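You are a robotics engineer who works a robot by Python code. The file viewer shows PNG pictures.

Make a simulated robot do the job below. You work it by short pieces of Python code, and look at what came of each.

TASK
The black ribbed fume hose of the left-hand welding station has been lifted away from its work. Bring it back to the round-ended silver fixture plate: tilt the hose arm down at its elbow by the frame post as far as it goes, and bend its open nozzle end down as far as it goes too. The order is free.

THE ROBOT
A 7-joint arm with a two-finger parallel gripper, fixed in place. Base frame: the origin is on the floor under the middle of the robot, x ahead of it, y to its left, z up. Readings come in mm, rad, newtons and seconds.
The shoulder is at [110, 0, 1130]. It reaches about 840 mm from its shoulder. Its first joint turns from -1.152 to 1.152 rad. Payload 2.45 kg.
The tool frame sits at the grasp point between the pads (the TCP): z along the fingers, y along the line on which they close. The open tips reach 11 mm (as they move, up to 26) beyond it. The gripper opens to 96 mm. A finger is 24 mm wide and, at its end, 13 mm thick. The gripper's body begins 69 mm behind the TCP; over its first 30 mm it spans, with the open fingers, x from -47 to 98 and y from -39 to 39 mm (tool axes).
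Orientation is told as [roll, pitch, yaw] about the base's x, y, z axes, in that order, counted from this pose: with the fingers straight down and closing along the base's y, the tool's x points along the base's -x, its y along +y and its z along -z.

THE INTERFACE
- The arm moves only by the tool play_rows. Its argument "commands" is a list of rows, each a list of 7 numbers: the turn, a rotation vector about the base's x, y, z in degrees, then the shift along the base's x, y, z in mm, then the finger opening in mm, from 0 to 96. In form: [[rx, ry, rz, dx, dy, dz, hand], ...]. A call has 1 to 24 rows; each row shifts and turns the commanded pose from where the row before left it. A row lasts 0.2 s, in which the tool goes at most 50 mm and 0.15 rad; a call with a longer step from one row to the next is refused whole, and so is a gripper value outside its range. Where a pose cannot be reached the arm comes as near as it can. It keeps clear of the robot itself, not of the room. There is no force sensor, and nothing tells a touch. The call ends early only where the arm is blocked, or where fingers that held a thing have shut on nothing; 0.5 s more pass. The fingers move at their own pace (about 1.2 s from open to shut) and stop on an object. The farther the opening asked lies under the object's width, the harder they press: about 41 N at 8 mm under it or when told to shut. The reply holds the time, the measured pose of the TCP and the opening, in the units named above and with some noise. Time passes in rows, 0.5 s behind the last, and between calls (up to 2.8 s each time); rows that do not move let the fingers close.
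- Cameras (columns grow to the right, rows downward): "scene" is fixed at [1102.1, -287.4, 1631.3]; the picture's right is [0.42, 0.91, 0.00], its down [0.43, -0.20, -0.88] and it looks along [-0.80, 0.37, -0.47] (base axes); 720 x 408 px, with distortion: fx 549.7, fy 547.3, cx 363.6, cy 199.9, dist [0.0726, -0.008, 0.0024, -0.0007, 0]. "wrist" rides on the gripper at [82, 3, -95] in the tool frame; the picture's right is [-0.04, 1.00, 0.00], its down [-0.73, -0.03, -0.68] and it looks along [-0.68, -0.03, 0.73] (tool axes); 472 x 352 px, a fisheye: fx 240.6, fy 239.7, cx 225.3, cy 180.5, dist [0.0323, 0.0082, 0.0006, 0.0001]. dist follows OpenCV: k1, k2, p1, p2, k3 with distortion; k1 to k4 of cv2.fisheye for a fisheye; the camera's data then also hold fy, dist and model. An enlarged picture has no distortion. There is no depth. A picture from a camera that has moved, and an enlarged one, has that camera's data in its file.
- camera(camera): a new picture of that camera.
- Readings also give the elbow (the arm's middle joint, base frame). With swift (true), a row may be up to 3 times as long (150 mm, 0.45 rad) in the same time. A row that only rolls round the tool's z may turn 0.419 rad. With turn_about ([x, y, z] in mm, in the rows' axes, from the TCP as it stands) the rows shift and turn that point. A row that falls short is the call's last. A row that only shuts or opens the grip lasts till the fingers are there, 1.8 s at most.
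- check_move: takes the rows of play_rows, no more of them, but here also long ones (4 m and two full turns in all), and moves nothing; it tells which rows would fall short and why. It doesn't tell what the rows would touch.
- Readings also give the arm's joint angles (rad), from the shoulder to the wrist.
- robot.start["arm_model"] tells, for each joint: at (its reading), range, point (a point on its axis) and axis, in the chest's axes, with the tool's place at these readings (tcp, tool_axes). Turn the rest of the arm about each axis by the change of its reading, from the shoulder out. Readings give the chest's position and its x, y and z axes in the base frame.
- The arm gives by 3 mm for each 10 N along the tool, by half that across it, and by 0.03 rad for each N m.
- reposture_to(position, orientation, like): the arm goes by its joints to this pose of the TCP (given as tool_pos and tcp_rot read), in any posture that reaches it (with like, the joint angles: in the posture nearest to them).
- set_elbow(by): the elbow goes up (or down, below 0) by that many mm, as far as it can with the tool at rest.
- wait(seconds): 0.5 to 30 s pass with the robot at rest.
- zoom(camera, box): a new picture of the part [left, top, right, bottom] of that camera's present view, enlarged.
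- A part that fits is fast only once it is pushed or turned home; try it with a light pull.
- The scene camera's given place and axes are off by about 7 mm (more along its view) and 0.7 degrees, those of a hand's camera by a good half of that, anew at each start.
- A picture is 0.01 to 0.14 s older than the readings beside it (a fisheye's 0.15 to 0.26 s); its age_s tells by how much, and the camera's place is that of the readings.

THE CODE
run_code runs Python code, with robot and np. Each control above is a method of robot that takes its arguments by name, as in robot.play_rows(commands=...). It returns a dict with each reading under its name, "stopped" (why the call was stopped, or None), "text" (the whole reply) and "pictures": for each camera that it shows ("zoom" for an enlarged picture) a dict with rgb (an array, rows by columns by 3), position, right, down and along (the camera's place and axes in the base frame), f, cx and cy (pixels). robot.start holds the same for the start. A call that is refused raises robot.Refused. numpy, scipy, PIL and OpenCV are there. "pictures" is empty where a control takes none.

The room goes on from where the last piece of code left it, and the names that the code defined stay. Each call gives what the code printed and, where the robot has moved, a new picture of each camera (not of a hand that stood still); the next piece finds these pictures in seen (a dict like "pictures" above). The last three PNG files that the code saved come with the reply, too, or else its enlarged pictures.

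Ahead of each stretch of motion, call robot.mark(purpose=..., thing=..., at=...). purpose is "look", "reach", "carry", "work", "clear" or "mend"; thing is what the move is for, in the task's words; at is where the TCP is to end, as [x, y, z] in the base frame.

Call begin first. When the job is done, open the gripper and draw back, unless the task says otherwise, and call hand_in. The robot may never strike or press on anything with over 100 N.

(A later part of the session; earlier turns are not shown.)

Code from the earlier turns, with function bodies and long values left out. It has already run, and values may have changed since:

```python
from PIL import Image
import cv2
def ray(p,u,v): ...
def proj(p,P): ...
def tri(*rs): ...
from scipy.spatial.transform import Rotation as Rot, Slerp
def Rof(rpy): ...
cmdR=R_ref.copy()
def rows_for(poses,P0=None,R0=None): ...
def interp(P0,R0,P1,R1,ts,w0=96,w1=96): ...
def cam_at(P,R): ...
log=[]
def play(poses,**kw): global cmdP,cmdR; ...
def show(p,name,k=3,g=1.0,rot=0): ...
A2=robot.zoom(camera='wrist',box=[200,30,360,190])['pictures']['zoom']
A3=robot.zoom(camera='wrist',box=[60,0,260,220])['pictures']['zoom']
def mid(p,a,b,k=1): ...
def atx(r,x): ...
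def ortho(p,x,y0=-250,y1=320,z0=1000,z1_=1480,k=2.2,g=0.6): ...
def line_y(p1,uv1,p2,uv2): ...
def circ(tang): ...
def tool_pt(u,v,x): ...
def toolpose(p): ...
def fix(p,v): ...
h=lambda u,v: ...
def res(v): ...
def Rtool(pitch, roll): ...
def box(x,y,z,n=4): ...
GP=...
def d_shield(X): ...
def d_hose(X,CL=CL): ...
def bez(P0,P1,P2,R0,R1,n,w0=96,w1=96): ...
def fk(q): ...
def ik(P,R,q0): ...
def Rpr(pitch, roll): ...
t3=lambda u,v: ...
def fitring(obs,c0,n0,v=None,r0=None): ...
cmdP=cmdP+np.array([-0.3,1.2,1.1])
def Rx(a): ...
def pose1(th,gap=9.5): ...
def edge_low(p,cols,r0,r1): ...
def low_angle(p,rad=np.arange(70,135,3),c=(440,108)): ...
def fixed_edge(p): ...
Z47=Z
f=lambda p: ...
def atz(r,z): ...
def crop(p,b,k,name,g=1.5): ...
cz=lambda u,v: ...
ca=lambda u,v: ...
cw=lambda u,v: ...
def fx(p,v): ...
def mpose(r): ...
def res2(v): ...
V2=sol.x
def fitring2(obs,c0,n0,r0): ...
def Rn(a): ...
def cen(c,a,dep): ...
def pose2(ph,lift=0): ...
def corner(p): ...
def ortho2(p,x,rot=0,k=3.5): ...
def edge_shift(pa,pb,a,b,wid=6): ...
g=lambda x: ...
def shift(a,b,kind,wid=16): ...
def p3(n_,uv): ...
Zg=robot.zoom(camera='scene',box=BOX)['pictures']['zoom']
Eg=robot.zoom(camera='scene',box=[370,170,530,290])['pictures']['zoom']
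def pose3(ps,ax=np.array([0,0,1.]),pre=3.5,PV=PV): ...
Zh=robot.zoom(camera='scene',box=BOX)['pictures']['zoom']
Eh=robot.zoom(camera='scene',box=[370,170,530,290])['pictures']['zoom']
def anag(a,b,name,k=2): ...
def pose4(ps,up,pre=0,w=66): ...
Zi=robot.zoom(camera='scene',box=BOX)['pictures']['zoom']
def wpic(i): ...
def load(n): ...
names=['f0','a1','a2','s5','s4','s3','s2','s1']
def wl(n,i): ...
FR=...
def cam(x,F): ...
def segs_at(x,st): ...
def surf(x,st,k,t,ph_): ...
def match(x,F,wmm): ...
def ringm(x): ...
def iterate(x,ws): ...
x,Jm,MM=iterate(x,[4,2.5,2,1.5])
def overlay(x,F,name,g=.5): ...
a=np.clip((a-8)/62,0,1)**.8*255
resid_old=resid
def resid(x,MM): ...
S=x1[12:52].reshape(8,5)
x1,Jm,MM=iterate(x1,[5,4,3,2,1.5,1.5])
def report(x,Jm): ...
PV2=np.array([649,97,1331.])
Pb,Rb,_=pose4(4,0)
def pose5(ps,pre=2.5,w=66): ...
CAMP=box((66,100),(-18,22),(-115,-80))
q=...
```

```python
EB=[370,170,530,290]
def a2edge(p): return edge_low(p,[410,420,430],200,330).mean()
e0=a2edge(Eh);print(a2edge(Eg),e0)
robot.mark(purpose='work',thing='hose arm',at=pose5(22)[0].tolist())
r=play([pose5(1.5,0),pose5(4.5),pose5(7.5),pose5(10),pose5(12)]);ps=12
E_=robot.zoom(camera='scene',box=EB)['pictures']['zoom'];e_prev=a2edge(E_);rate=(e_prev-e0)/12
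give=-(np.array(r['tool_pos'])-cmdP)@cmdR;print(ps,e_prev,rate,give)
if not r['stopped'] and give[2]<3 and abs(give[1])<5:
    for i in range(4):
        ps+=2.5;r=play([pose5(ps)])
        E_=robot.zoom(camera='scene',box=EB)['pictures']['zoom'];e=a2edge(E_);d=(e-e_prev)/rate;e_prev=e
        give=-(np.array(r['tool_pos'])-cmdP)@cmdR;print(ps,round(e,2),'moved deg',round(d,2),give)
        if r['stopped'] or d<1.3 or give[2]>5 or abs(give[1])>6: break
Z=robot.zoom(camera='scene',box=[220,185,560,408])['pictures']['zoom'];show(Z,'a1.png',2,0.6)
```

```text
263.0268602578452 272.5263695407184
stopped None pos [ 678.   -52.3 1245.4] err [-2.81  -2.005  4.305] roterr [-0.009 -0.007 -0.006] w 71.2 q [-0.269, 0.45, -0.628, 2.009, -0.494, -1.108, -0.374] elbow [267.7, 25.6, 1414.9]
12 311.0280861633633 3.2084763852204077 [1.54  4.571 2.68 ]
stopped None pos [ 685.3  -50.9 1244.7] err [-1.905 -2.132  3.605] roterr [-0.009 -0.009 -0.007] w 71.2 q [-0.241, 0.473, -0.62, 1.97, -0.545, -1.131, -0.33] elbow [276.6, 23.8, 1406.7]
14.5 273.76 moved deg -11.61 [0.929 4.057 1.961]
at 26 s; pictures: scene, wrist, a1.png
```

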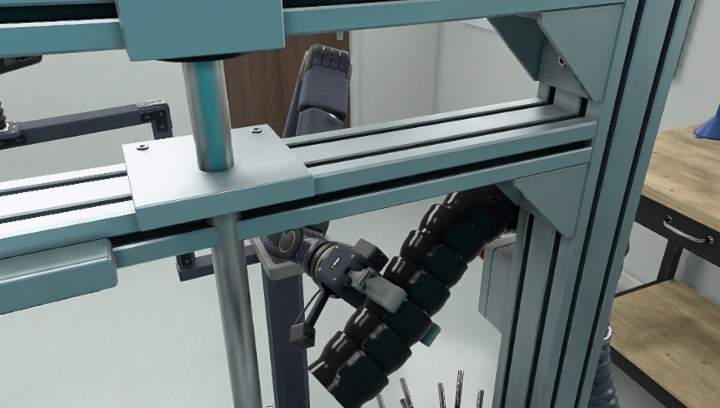

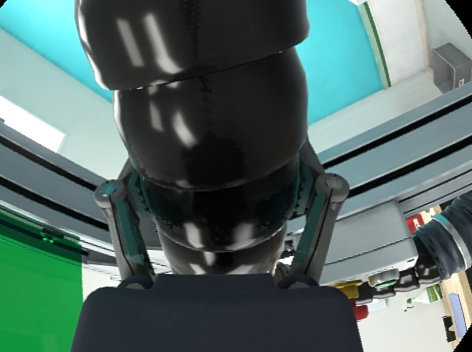

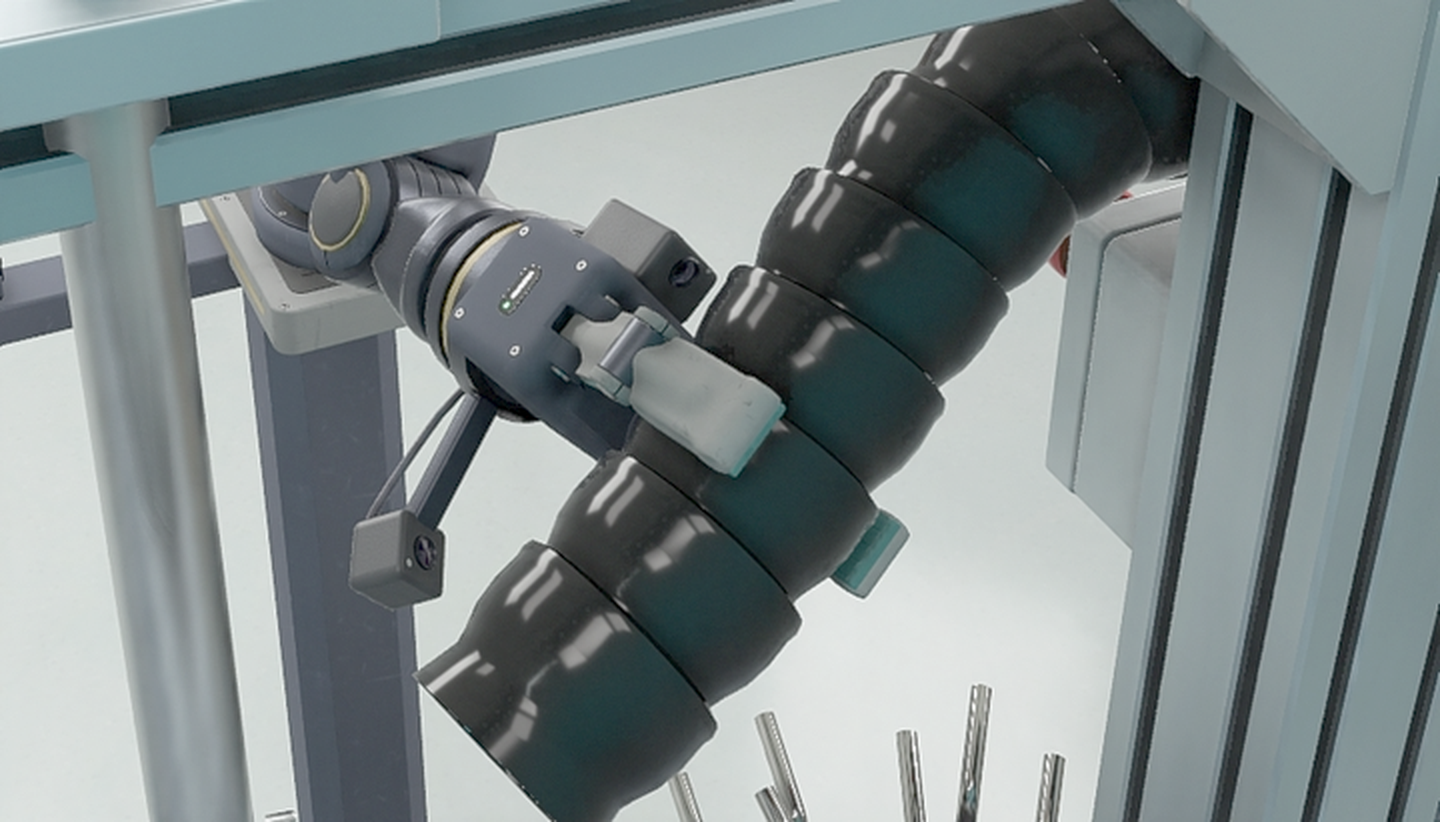

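```python
TB=[220,185,560,408]
def track(p,yaw,tilt):
    x=x1.copy();x[55]=np.radians(yaw);x[62]=np.radians(tilt);F=(p,4,-1)
    for wmm in(8,5,3,2,2):
        M=match(x,F,wmm);M=M[M[:,0]>=2]
        f=lambda x:((proj(cam(x,F),surf(x,4,M[:,0].astype(int),M[:,1],M[:,2]))-M[:,3:5])*M[:,5:7]).sum(1)*M[:,7]
        for it in range(3):
            e=f(x);w=1/np.sqrt(1+(e/(wmm/4))**2);Jm=np.stack([(f(x+1e-5*np.eye(len(x))[i])-e)/1e-5 for i in(55,62)],1)
            x[[55,62]]-=np.linalg.lstsq(Jm*w[:,None],e*w,rcond=None)[0]
    return np.degrees(x[55]),np.degrees(x[62]),len(M),np.median(np.abs(f(x)))
print(track(Z47,2,45),track(Zg,2,45),track(Zh,5,45),track(Zi,5,44))
yw,tl,n_,e=track(Z,19,45.8);print(ps,yw,tl,n_,e)
robot.mark(purpose='work',thing='hose arm',at=pose5(24.5)[0].tolist())
if e<0.6:
    for i in range(4):
        ps+=2.5;r=play([pose5(ps,1.0)])
        Z=robot.zoom(camera='scene',box=TB)['pictures']['zoom'];y2,tl,n_,e=track(Z,yw+1.5,45.8);d=y2-yw;yw=y2
        give=-(np.array(r['tool_pos'])-cmdP)@cmdR;print(ps,'yaw',round(yw,2),'tilt',round(tl,2),n_,round(e,2),'moved',round(d,2),give)
        if r['stopped'] or d<1.3 or give[2]>6 or abs(give[1])>6: break
show(Z,'a1.png',2,0.6)
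```

```text
(np.float64(1.8372141938564923), np.float64(46.02608801094095), 104, np.float64(0.2095129053495723)) (np.float64(1.836228699358001), np.float64(46.00742628418541), 100, np.float64(0.20176881766617066)) (np.float64(4.87416483107736), np.float64(45.918354535405875), 106, np.float64(0.19443054539585491)) (np.float64(5.015825629275123), np.float64(43.98370014384481), 105, np.float64(0.17900253946263633))
14.5 18.61737784732753 44.68346601841563 115 0.19800095677924587
stopped None pos [ 693.4  -49.1 1243.7] err [-0.246 -1.25   1.402] roterr [-0.007 -0.009 -0.005] w 71.2 q [-0.211, 0.501, -0.611, 1.925, -0.597, -1.155, -0.283] elbow [284.3, 21.4, 1401.7]
17.0 yaw 21.28 tilt 44.63 108 0.18 moved 2.67 [-0.059  1.844  0.426]
stopped None pos [ 698.2  -46.7 1243.4] err [-1.722 -0.935  1.102] roterr [-0.007 -0.008 -0.01 ] w 71.2 q [-0.187, 0.525, -0.604, 1.885, -0.641, -1.176, -0.244] elbow [290.0, 16.4, 1398.0]
19.5 yaw 23.64 tilt 44.49 100 0.18 moved 2.36 [0.473 1.252 1.806]
stopped None pos [ 705.8  -43.6 1244.3] err [-0.301 -0.192  2.002] roterr [-0.008 -0.007 -0.011] w 71.2 q [-0.166, 0.55, -0.595, 1.841, -0.681, -1.197, -0.206] elbow [295.3, 17.3, 1394.1]
22.0 yaw 25.93 tilt 44.48 96 0.21 moved 2.29 [1.139 1.678 0.147]
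stopped None pos [ 711.6  -42.5 1244.2] err [-0.571 -1.716  1.902] roterr [-0.008 -0.008 -0.009] w 71.2 q [-0.14, 0.578, -0.586, 1.792, -0.723, -1.223, -0.166] elbow [306.7, 13.4, 1389.1]
24.5 yaw 28.54 tilt 44.33 93 0.25 moved 2.61 [0.095 2.426 0.998]
at 28 s; pictures: scene, wrist, a1.png
```

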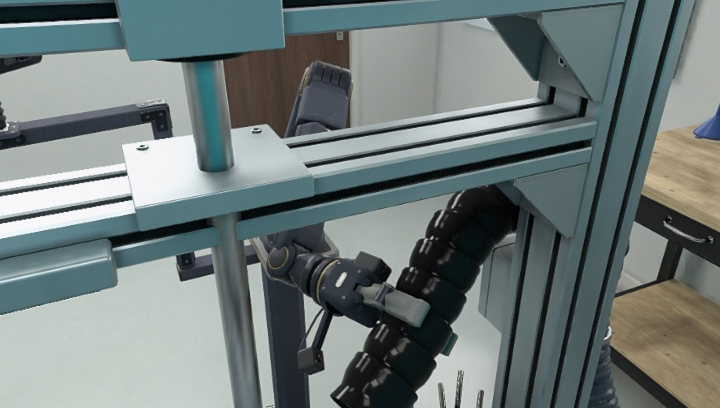

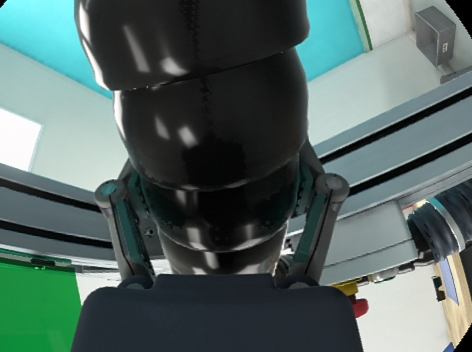

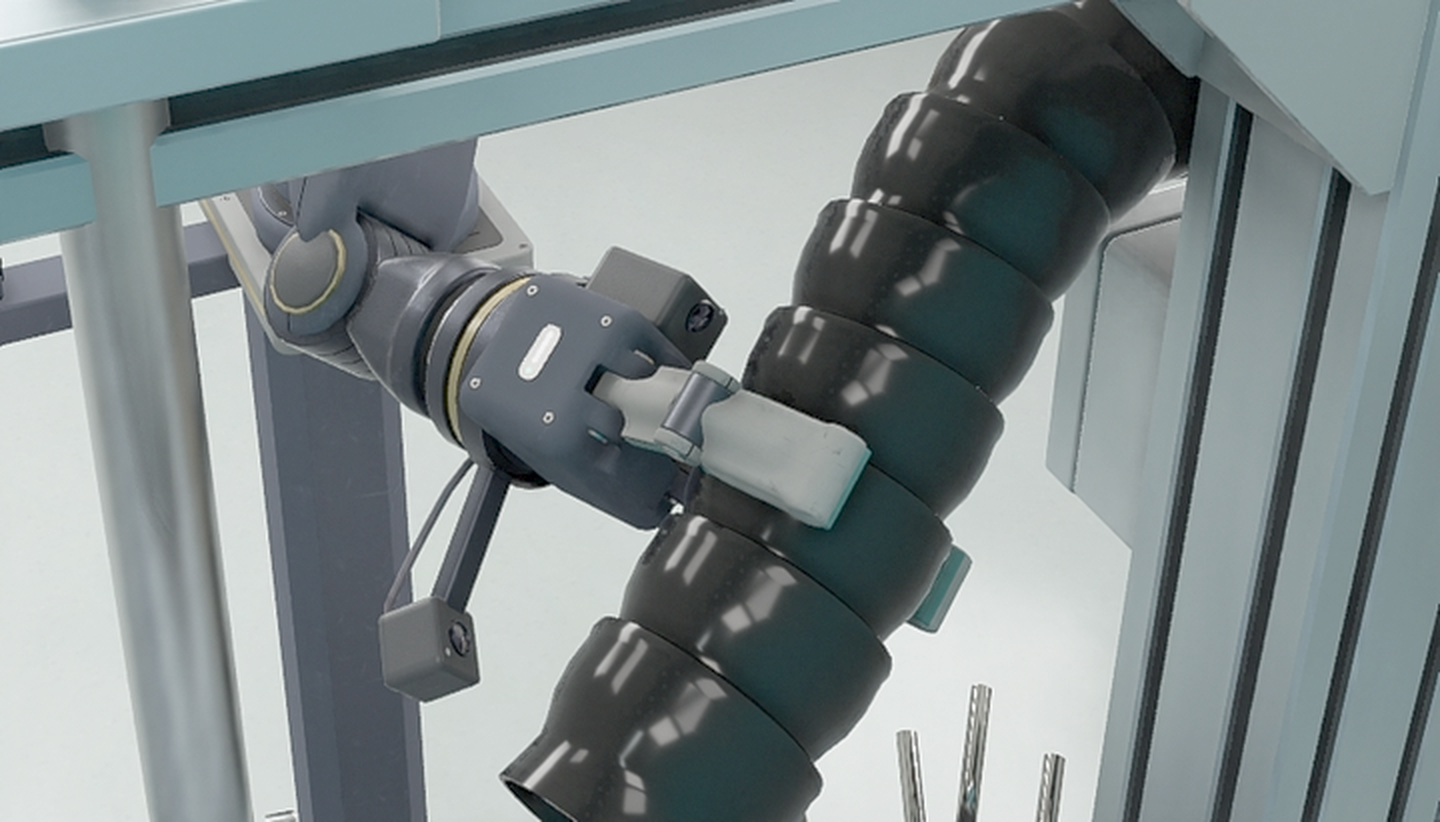

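```python
robot.mark(purpose='work',thing='hose arm',at=pose5(32)[0].tolist())
for i in range(3):
    ps+=2.5;r=play([pose5(ps,1.0)])
    Z=robot.zoom(camera='scene',box=TB)['pictures']['zoom'];y2,tl,n_,e=track(Z,yw+1.2,44.3);d=y2-yw;yw=y2
    give=-(np.array(r['tool_pos'])-cmdP)@cmdR;print(ps,'yaw',round(yw,2),'tilt',round(tl,2),n_,round(e,2),'moved',round(d,2),give)
    if r['stopped'] or d<1.3 or give[2]>6 or abs(give[1])>6: break
show(Z,'a1.png',2,0.6)
```

```text
stopped None pos [ 716.3  -39.7 1243.1] err [-1.821 -1.803  0.802] roterr [-0.007 -0.009 -0.014] w 71.2 q [-0.12, 0.6, -0.579, 1.751, -0.752, -1.246, -0.134] elbow [313.0, 9.6, 1381.6]
27.0 yaw 30.53 tilt 44.25 92 0.2 moved 1.99 [-0.067  1.339  2.326]
stopped None pos [ 717.4  -39.1 1243. ] err [-6.539 -4.346  0.702] roterr [-0.011 -0.004 -0.006] w 71.6 q [-0.096, 0.621, -0.578, 1.709, -0.808, -1.279, -0.091] elbow [317.1, 4.2, 1382.9]
29.5 yaw 30.51 tilt 44.35 91 0.22 moved -0.02 [0.249 1.654 7.704]
at 30 s; pictures: scene, wrist, a1.png
```

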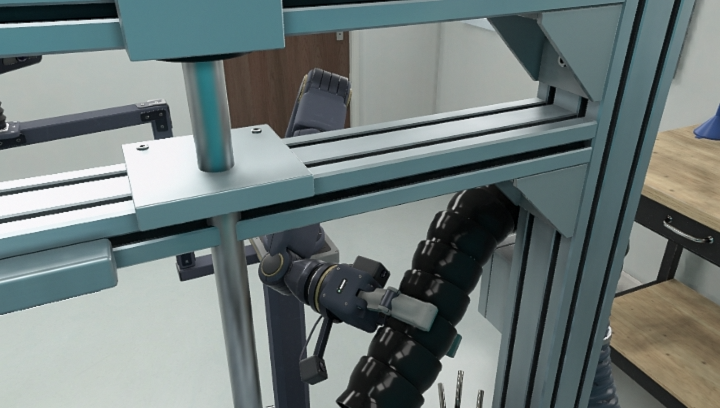

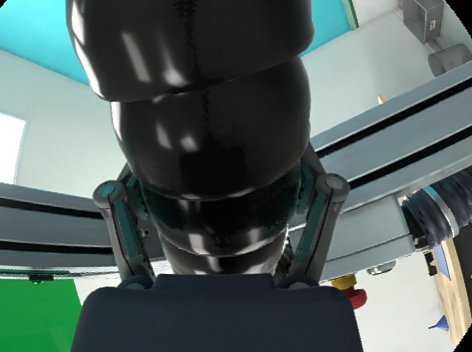

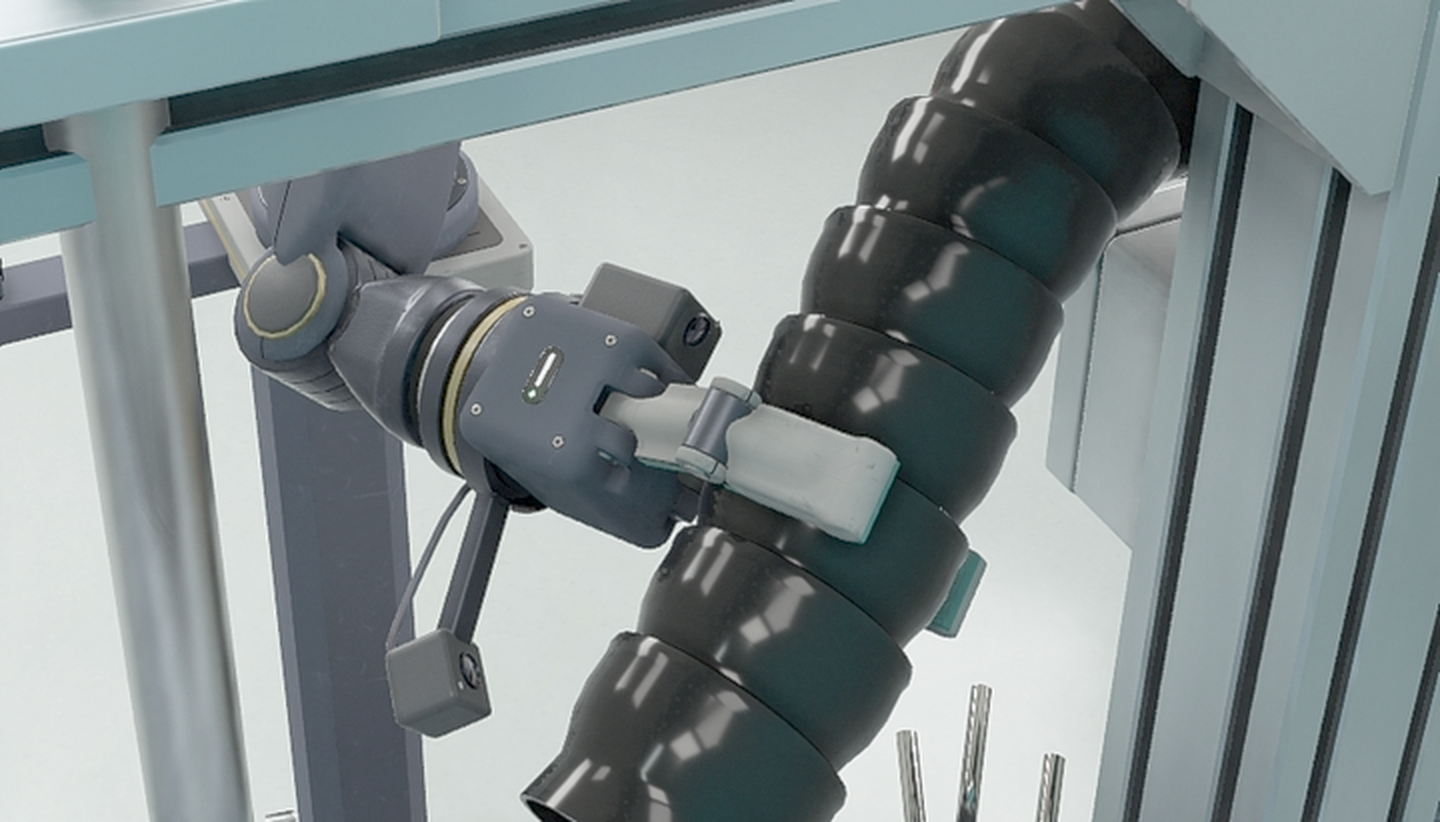

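```python
Zs=Z
robot.mark(purpose='work',thing='open nozzle end',at=pose5(29,4.5)[0].tolist())
r=play([pose5(29,4.5)])
Z=robot.zoom(camera='scene',box=TB)['pictures']['zoom'];print(track(Z,30.5,44.3),-(np.array(r['tool_pos'])-cmdP)@cmdR)
anag(Zs,Z,'a1.png')
```

```text
stopped None pos [ 717.   -39.  1242.6] err [-5.083 -5.566  3.109] roterr [-0.003 -0.007 -0.004] w 71.2 q [-0.119, 0.627, -0.604, 1.717, -0.784, -1.29, -0.087] elbow [317.5, 9.4, 1377.5]
(np.float64(30.542973908466646), np.float64(44.56127818202533), 92, np.float64(0.23347558845632457)) [0.154 4.603 6.729]
at 30 s; pictures: scene, wrist, a1.png
```

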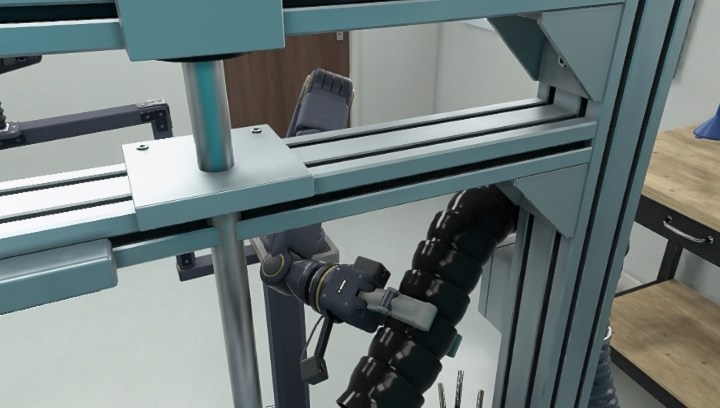

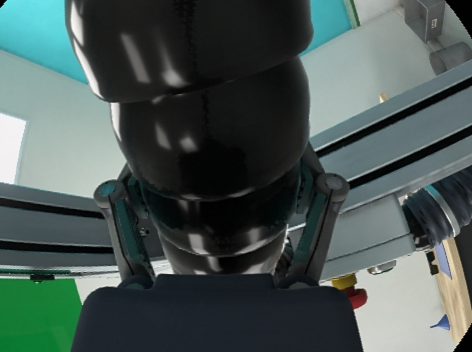

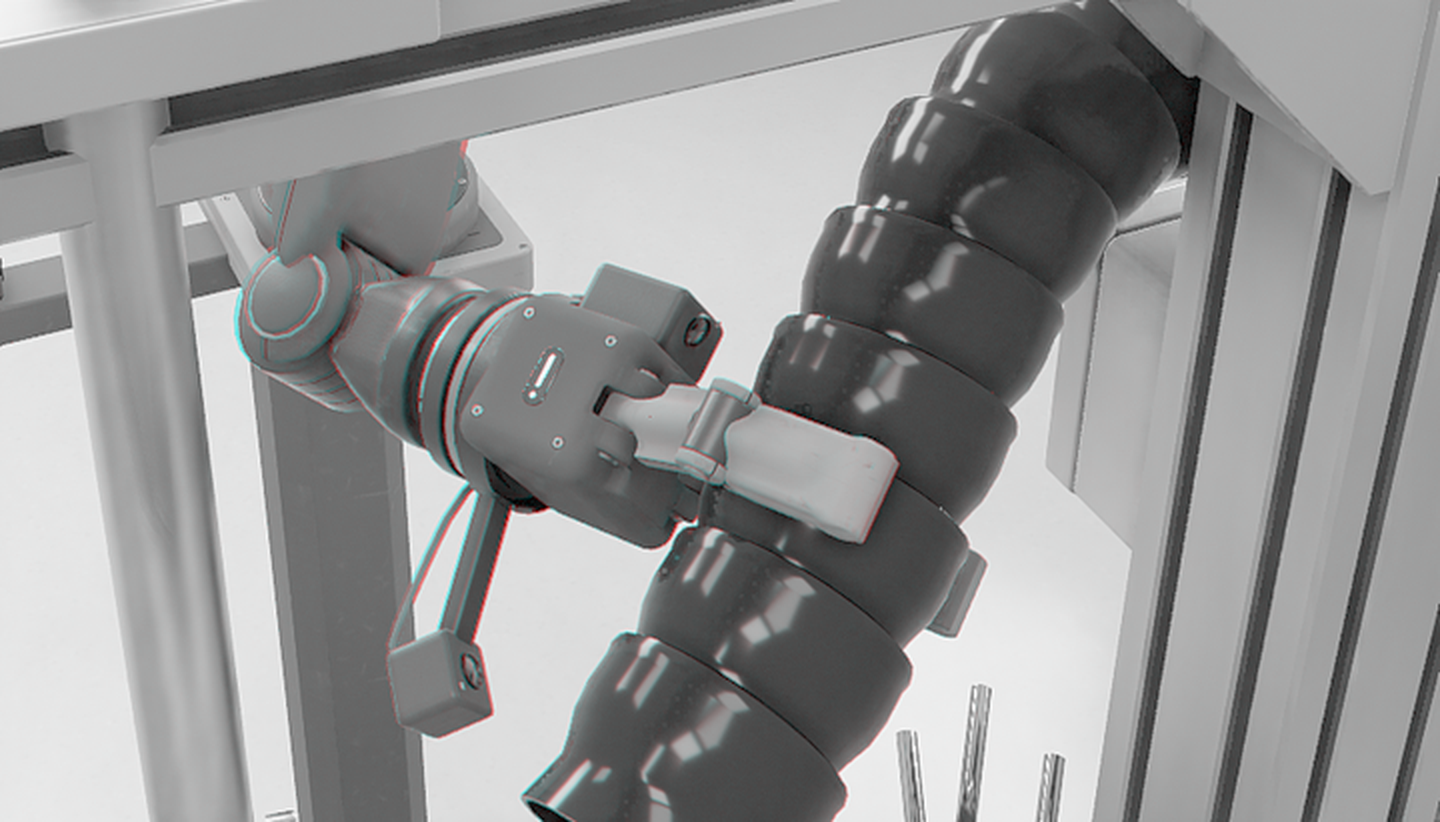

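```python
Zseat=Z
po,Ro,_=pose5(28.4,0.5)
rel=[(po,Ro,69),(po,Ro,96)]
Rend=Rot.from_euler('z',-14,degrees=True).as_matrix()@Ro
pA=po-65*Ro[:,2];pEnd=np.array([555,-115,1228.])
out=[(po-d*Ro[:,2],Ro,96) for d in(15,38,65)]+bez(pA,pA-55*Ro[:,2],pEnd,Ro,Rend,4)
for p,R,w in out: print(p.round(),round(d_shield(p+GP@R.T)),(p+CAMP@R.T).max(0).round(),(p+CAMP@R.T).min(0).round())
txt=robot.check_move(commands=rows_for(rel+out))['text'];print(txt)
if txt.startswith('every'):
    robot.mark(purpose='clear',thing='black ribbed fume hose',at=pEnd.tolist())
    r=play(rel)
    Z=robot.zoom(camera='scene',box=TB)['pictures']['zoom'];t_=track(Z,30.5,44.4);print(t_)
    if r['width']>92 and t_[0]>30.1 and t_[1]>43.9:
        r=play(out)
        Z=robot.zoom(camera='scene',box=TB)['pictures']['zoom'];print(track(Z,30.5,44.4))
    anag(Zseat,Z,'a1.png')
    Wf=robot.camera(camera='wrist')['pictures']['wrist'];show(Wf,'w3.png',3,0.7)
```

```text
[ 708.  -43. 1241.] 70 [ 682. -112. 1209.] [ 629. -174. 1153.]
[ 688.  -54. 1239.] 63 [ 662. -123. 1206.] [ 609. -185. 1151.]
[ 664.  -66. 1236.] 62 [ 638. -135. 1204.] [ 585. -197. 1148.]
[ 639.  -78. 1234.] 61 [ 606. -144. 1201.] [ 555. -205. 1146.]
[ 612.  -90. 1231.] 61 [ 572. -153. 1199.] [ 524. -213. 1143.]
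[ 584. -103. 1230.] 58 [ 538. -162. 1197.] [ 491. -221. 1141.]
[ 555. -115. 1228.] 55 [ 502. -171. 1196.] [ 458. -228. 1140.]
every row is in reach
stopped None pos [ 722.   -37.9 1242.7] err [ 0.506 -1.45   0.001] roterr [0.003 0.001 0.005] w 95.5 q [-0.122, 0.634, -0.6, 1.705, -0.784, -1.276, -0.077] elbow [320.5, 7.9, 1373.9]
(np.float64(30.535518583190797), np.float64(44.54901504820913), 91, np.float64(0.23517256134979173))
stopped None pos [ 554.6 -115.7 1226.2] err [-0.4 -0.7 -1.8] roterr [-0.001  0.001  0.001] w 95.5 q [-0.058, 0.293, -0.737, 2.332, -0.834, -1.424, -0.37] elbow [225.1, -12.3, 1431.3]
(np.float64(30.474727549007124), np.float64(44.71305620203511), 115, np.float64(0.23207812265475114))
at 33 s; pictures: scene, wrist, a1.png, w3.png
```

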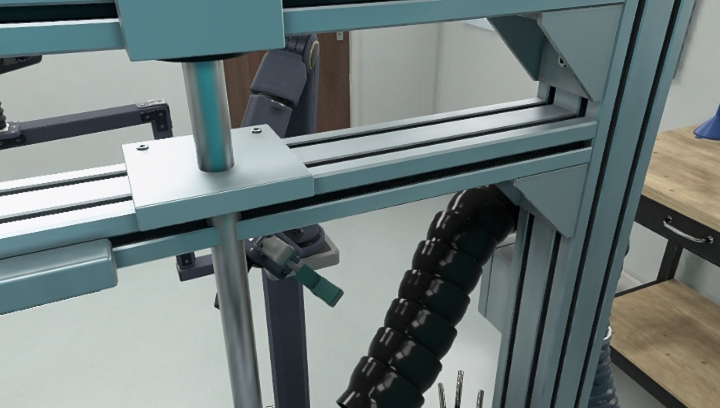

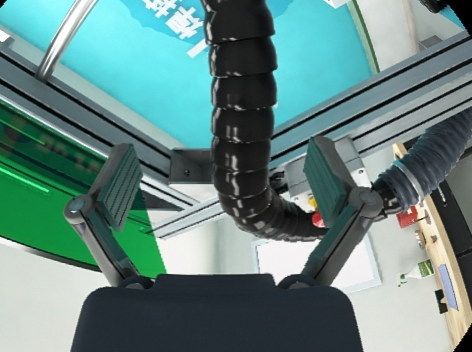

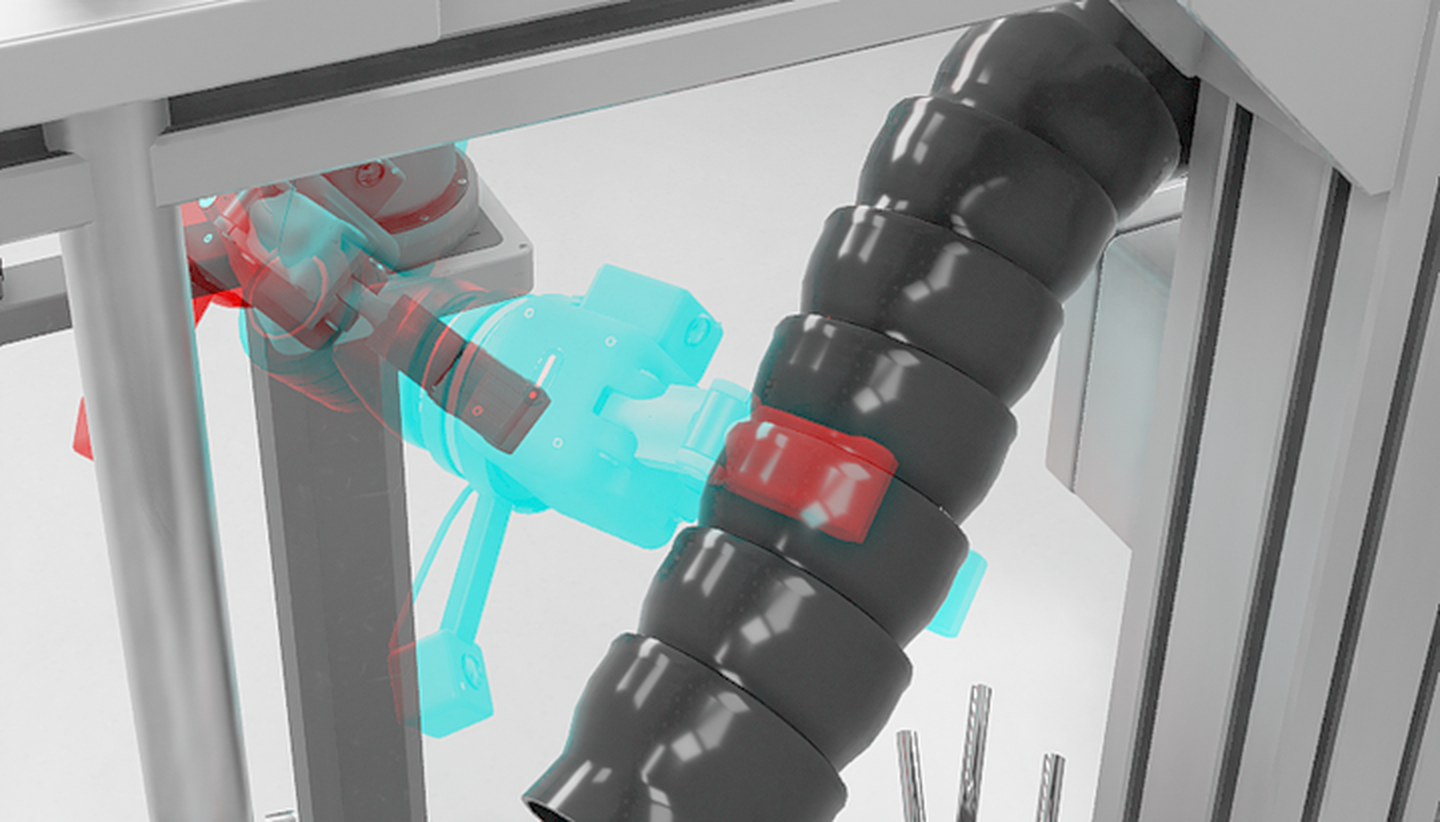

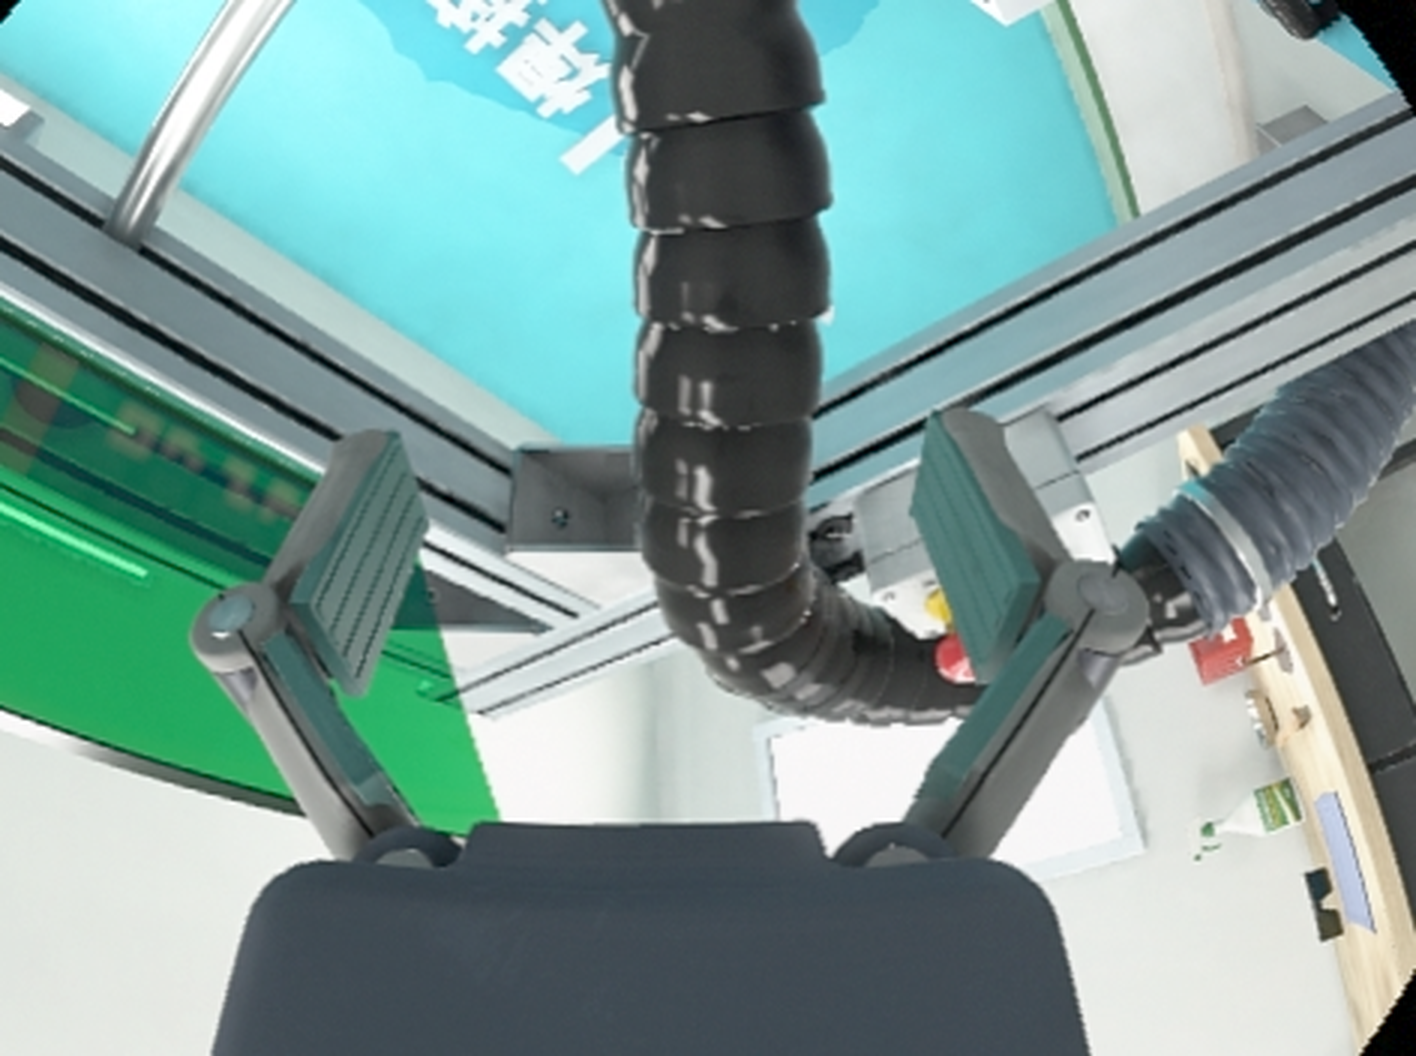

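```python
xf=x1.copy();xf[55]=np.radians(30.5);xf[62]=np.radians(44.7);c,n_=segs_at(xf,4)
print('mouth',c[7]+50*n_[7],'aim',n_[7],'hand to hose',d_hose(cmdP+GP@cmdR.T,np.vstack([c,c[7]+50*n_[7]])))
print('shield edge now',line_y(fix(Wf,V2),t3(150,775),fx(A3,V2),h(200,767)))
K=robot.zoom(camera='wrist',box=[200,130,340,260])['pictures']['zoom'];show(K,'a1.png',2,0.5)
```

```text
mouth [ 755.794 -132.277 1187.181] aim [ 0.388 -0.805 -0.449] hand to hose 120.41791134463367
shield edge now (array([ 517.057, -162.376, 1343.587]), array([ 517.057, -208.669, 1343.587]))
at 33 s; pictures: a1.png
```

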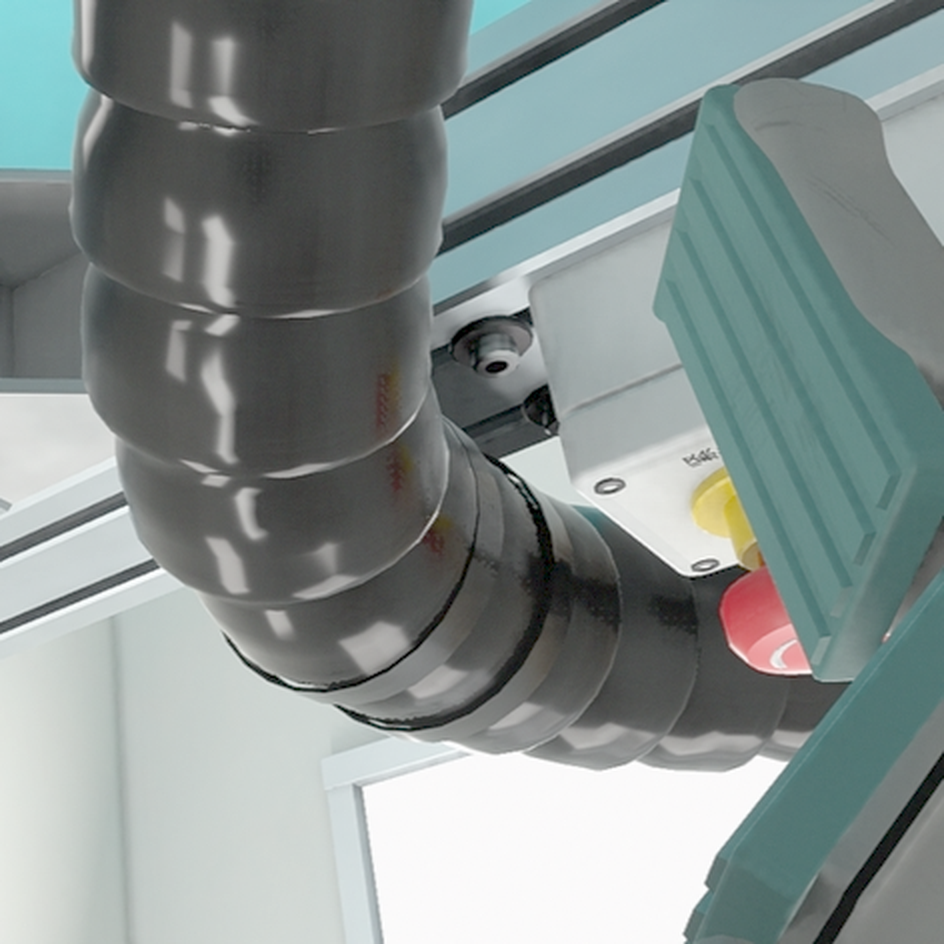

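Request:
hand_in()

```text
Handed in.
```

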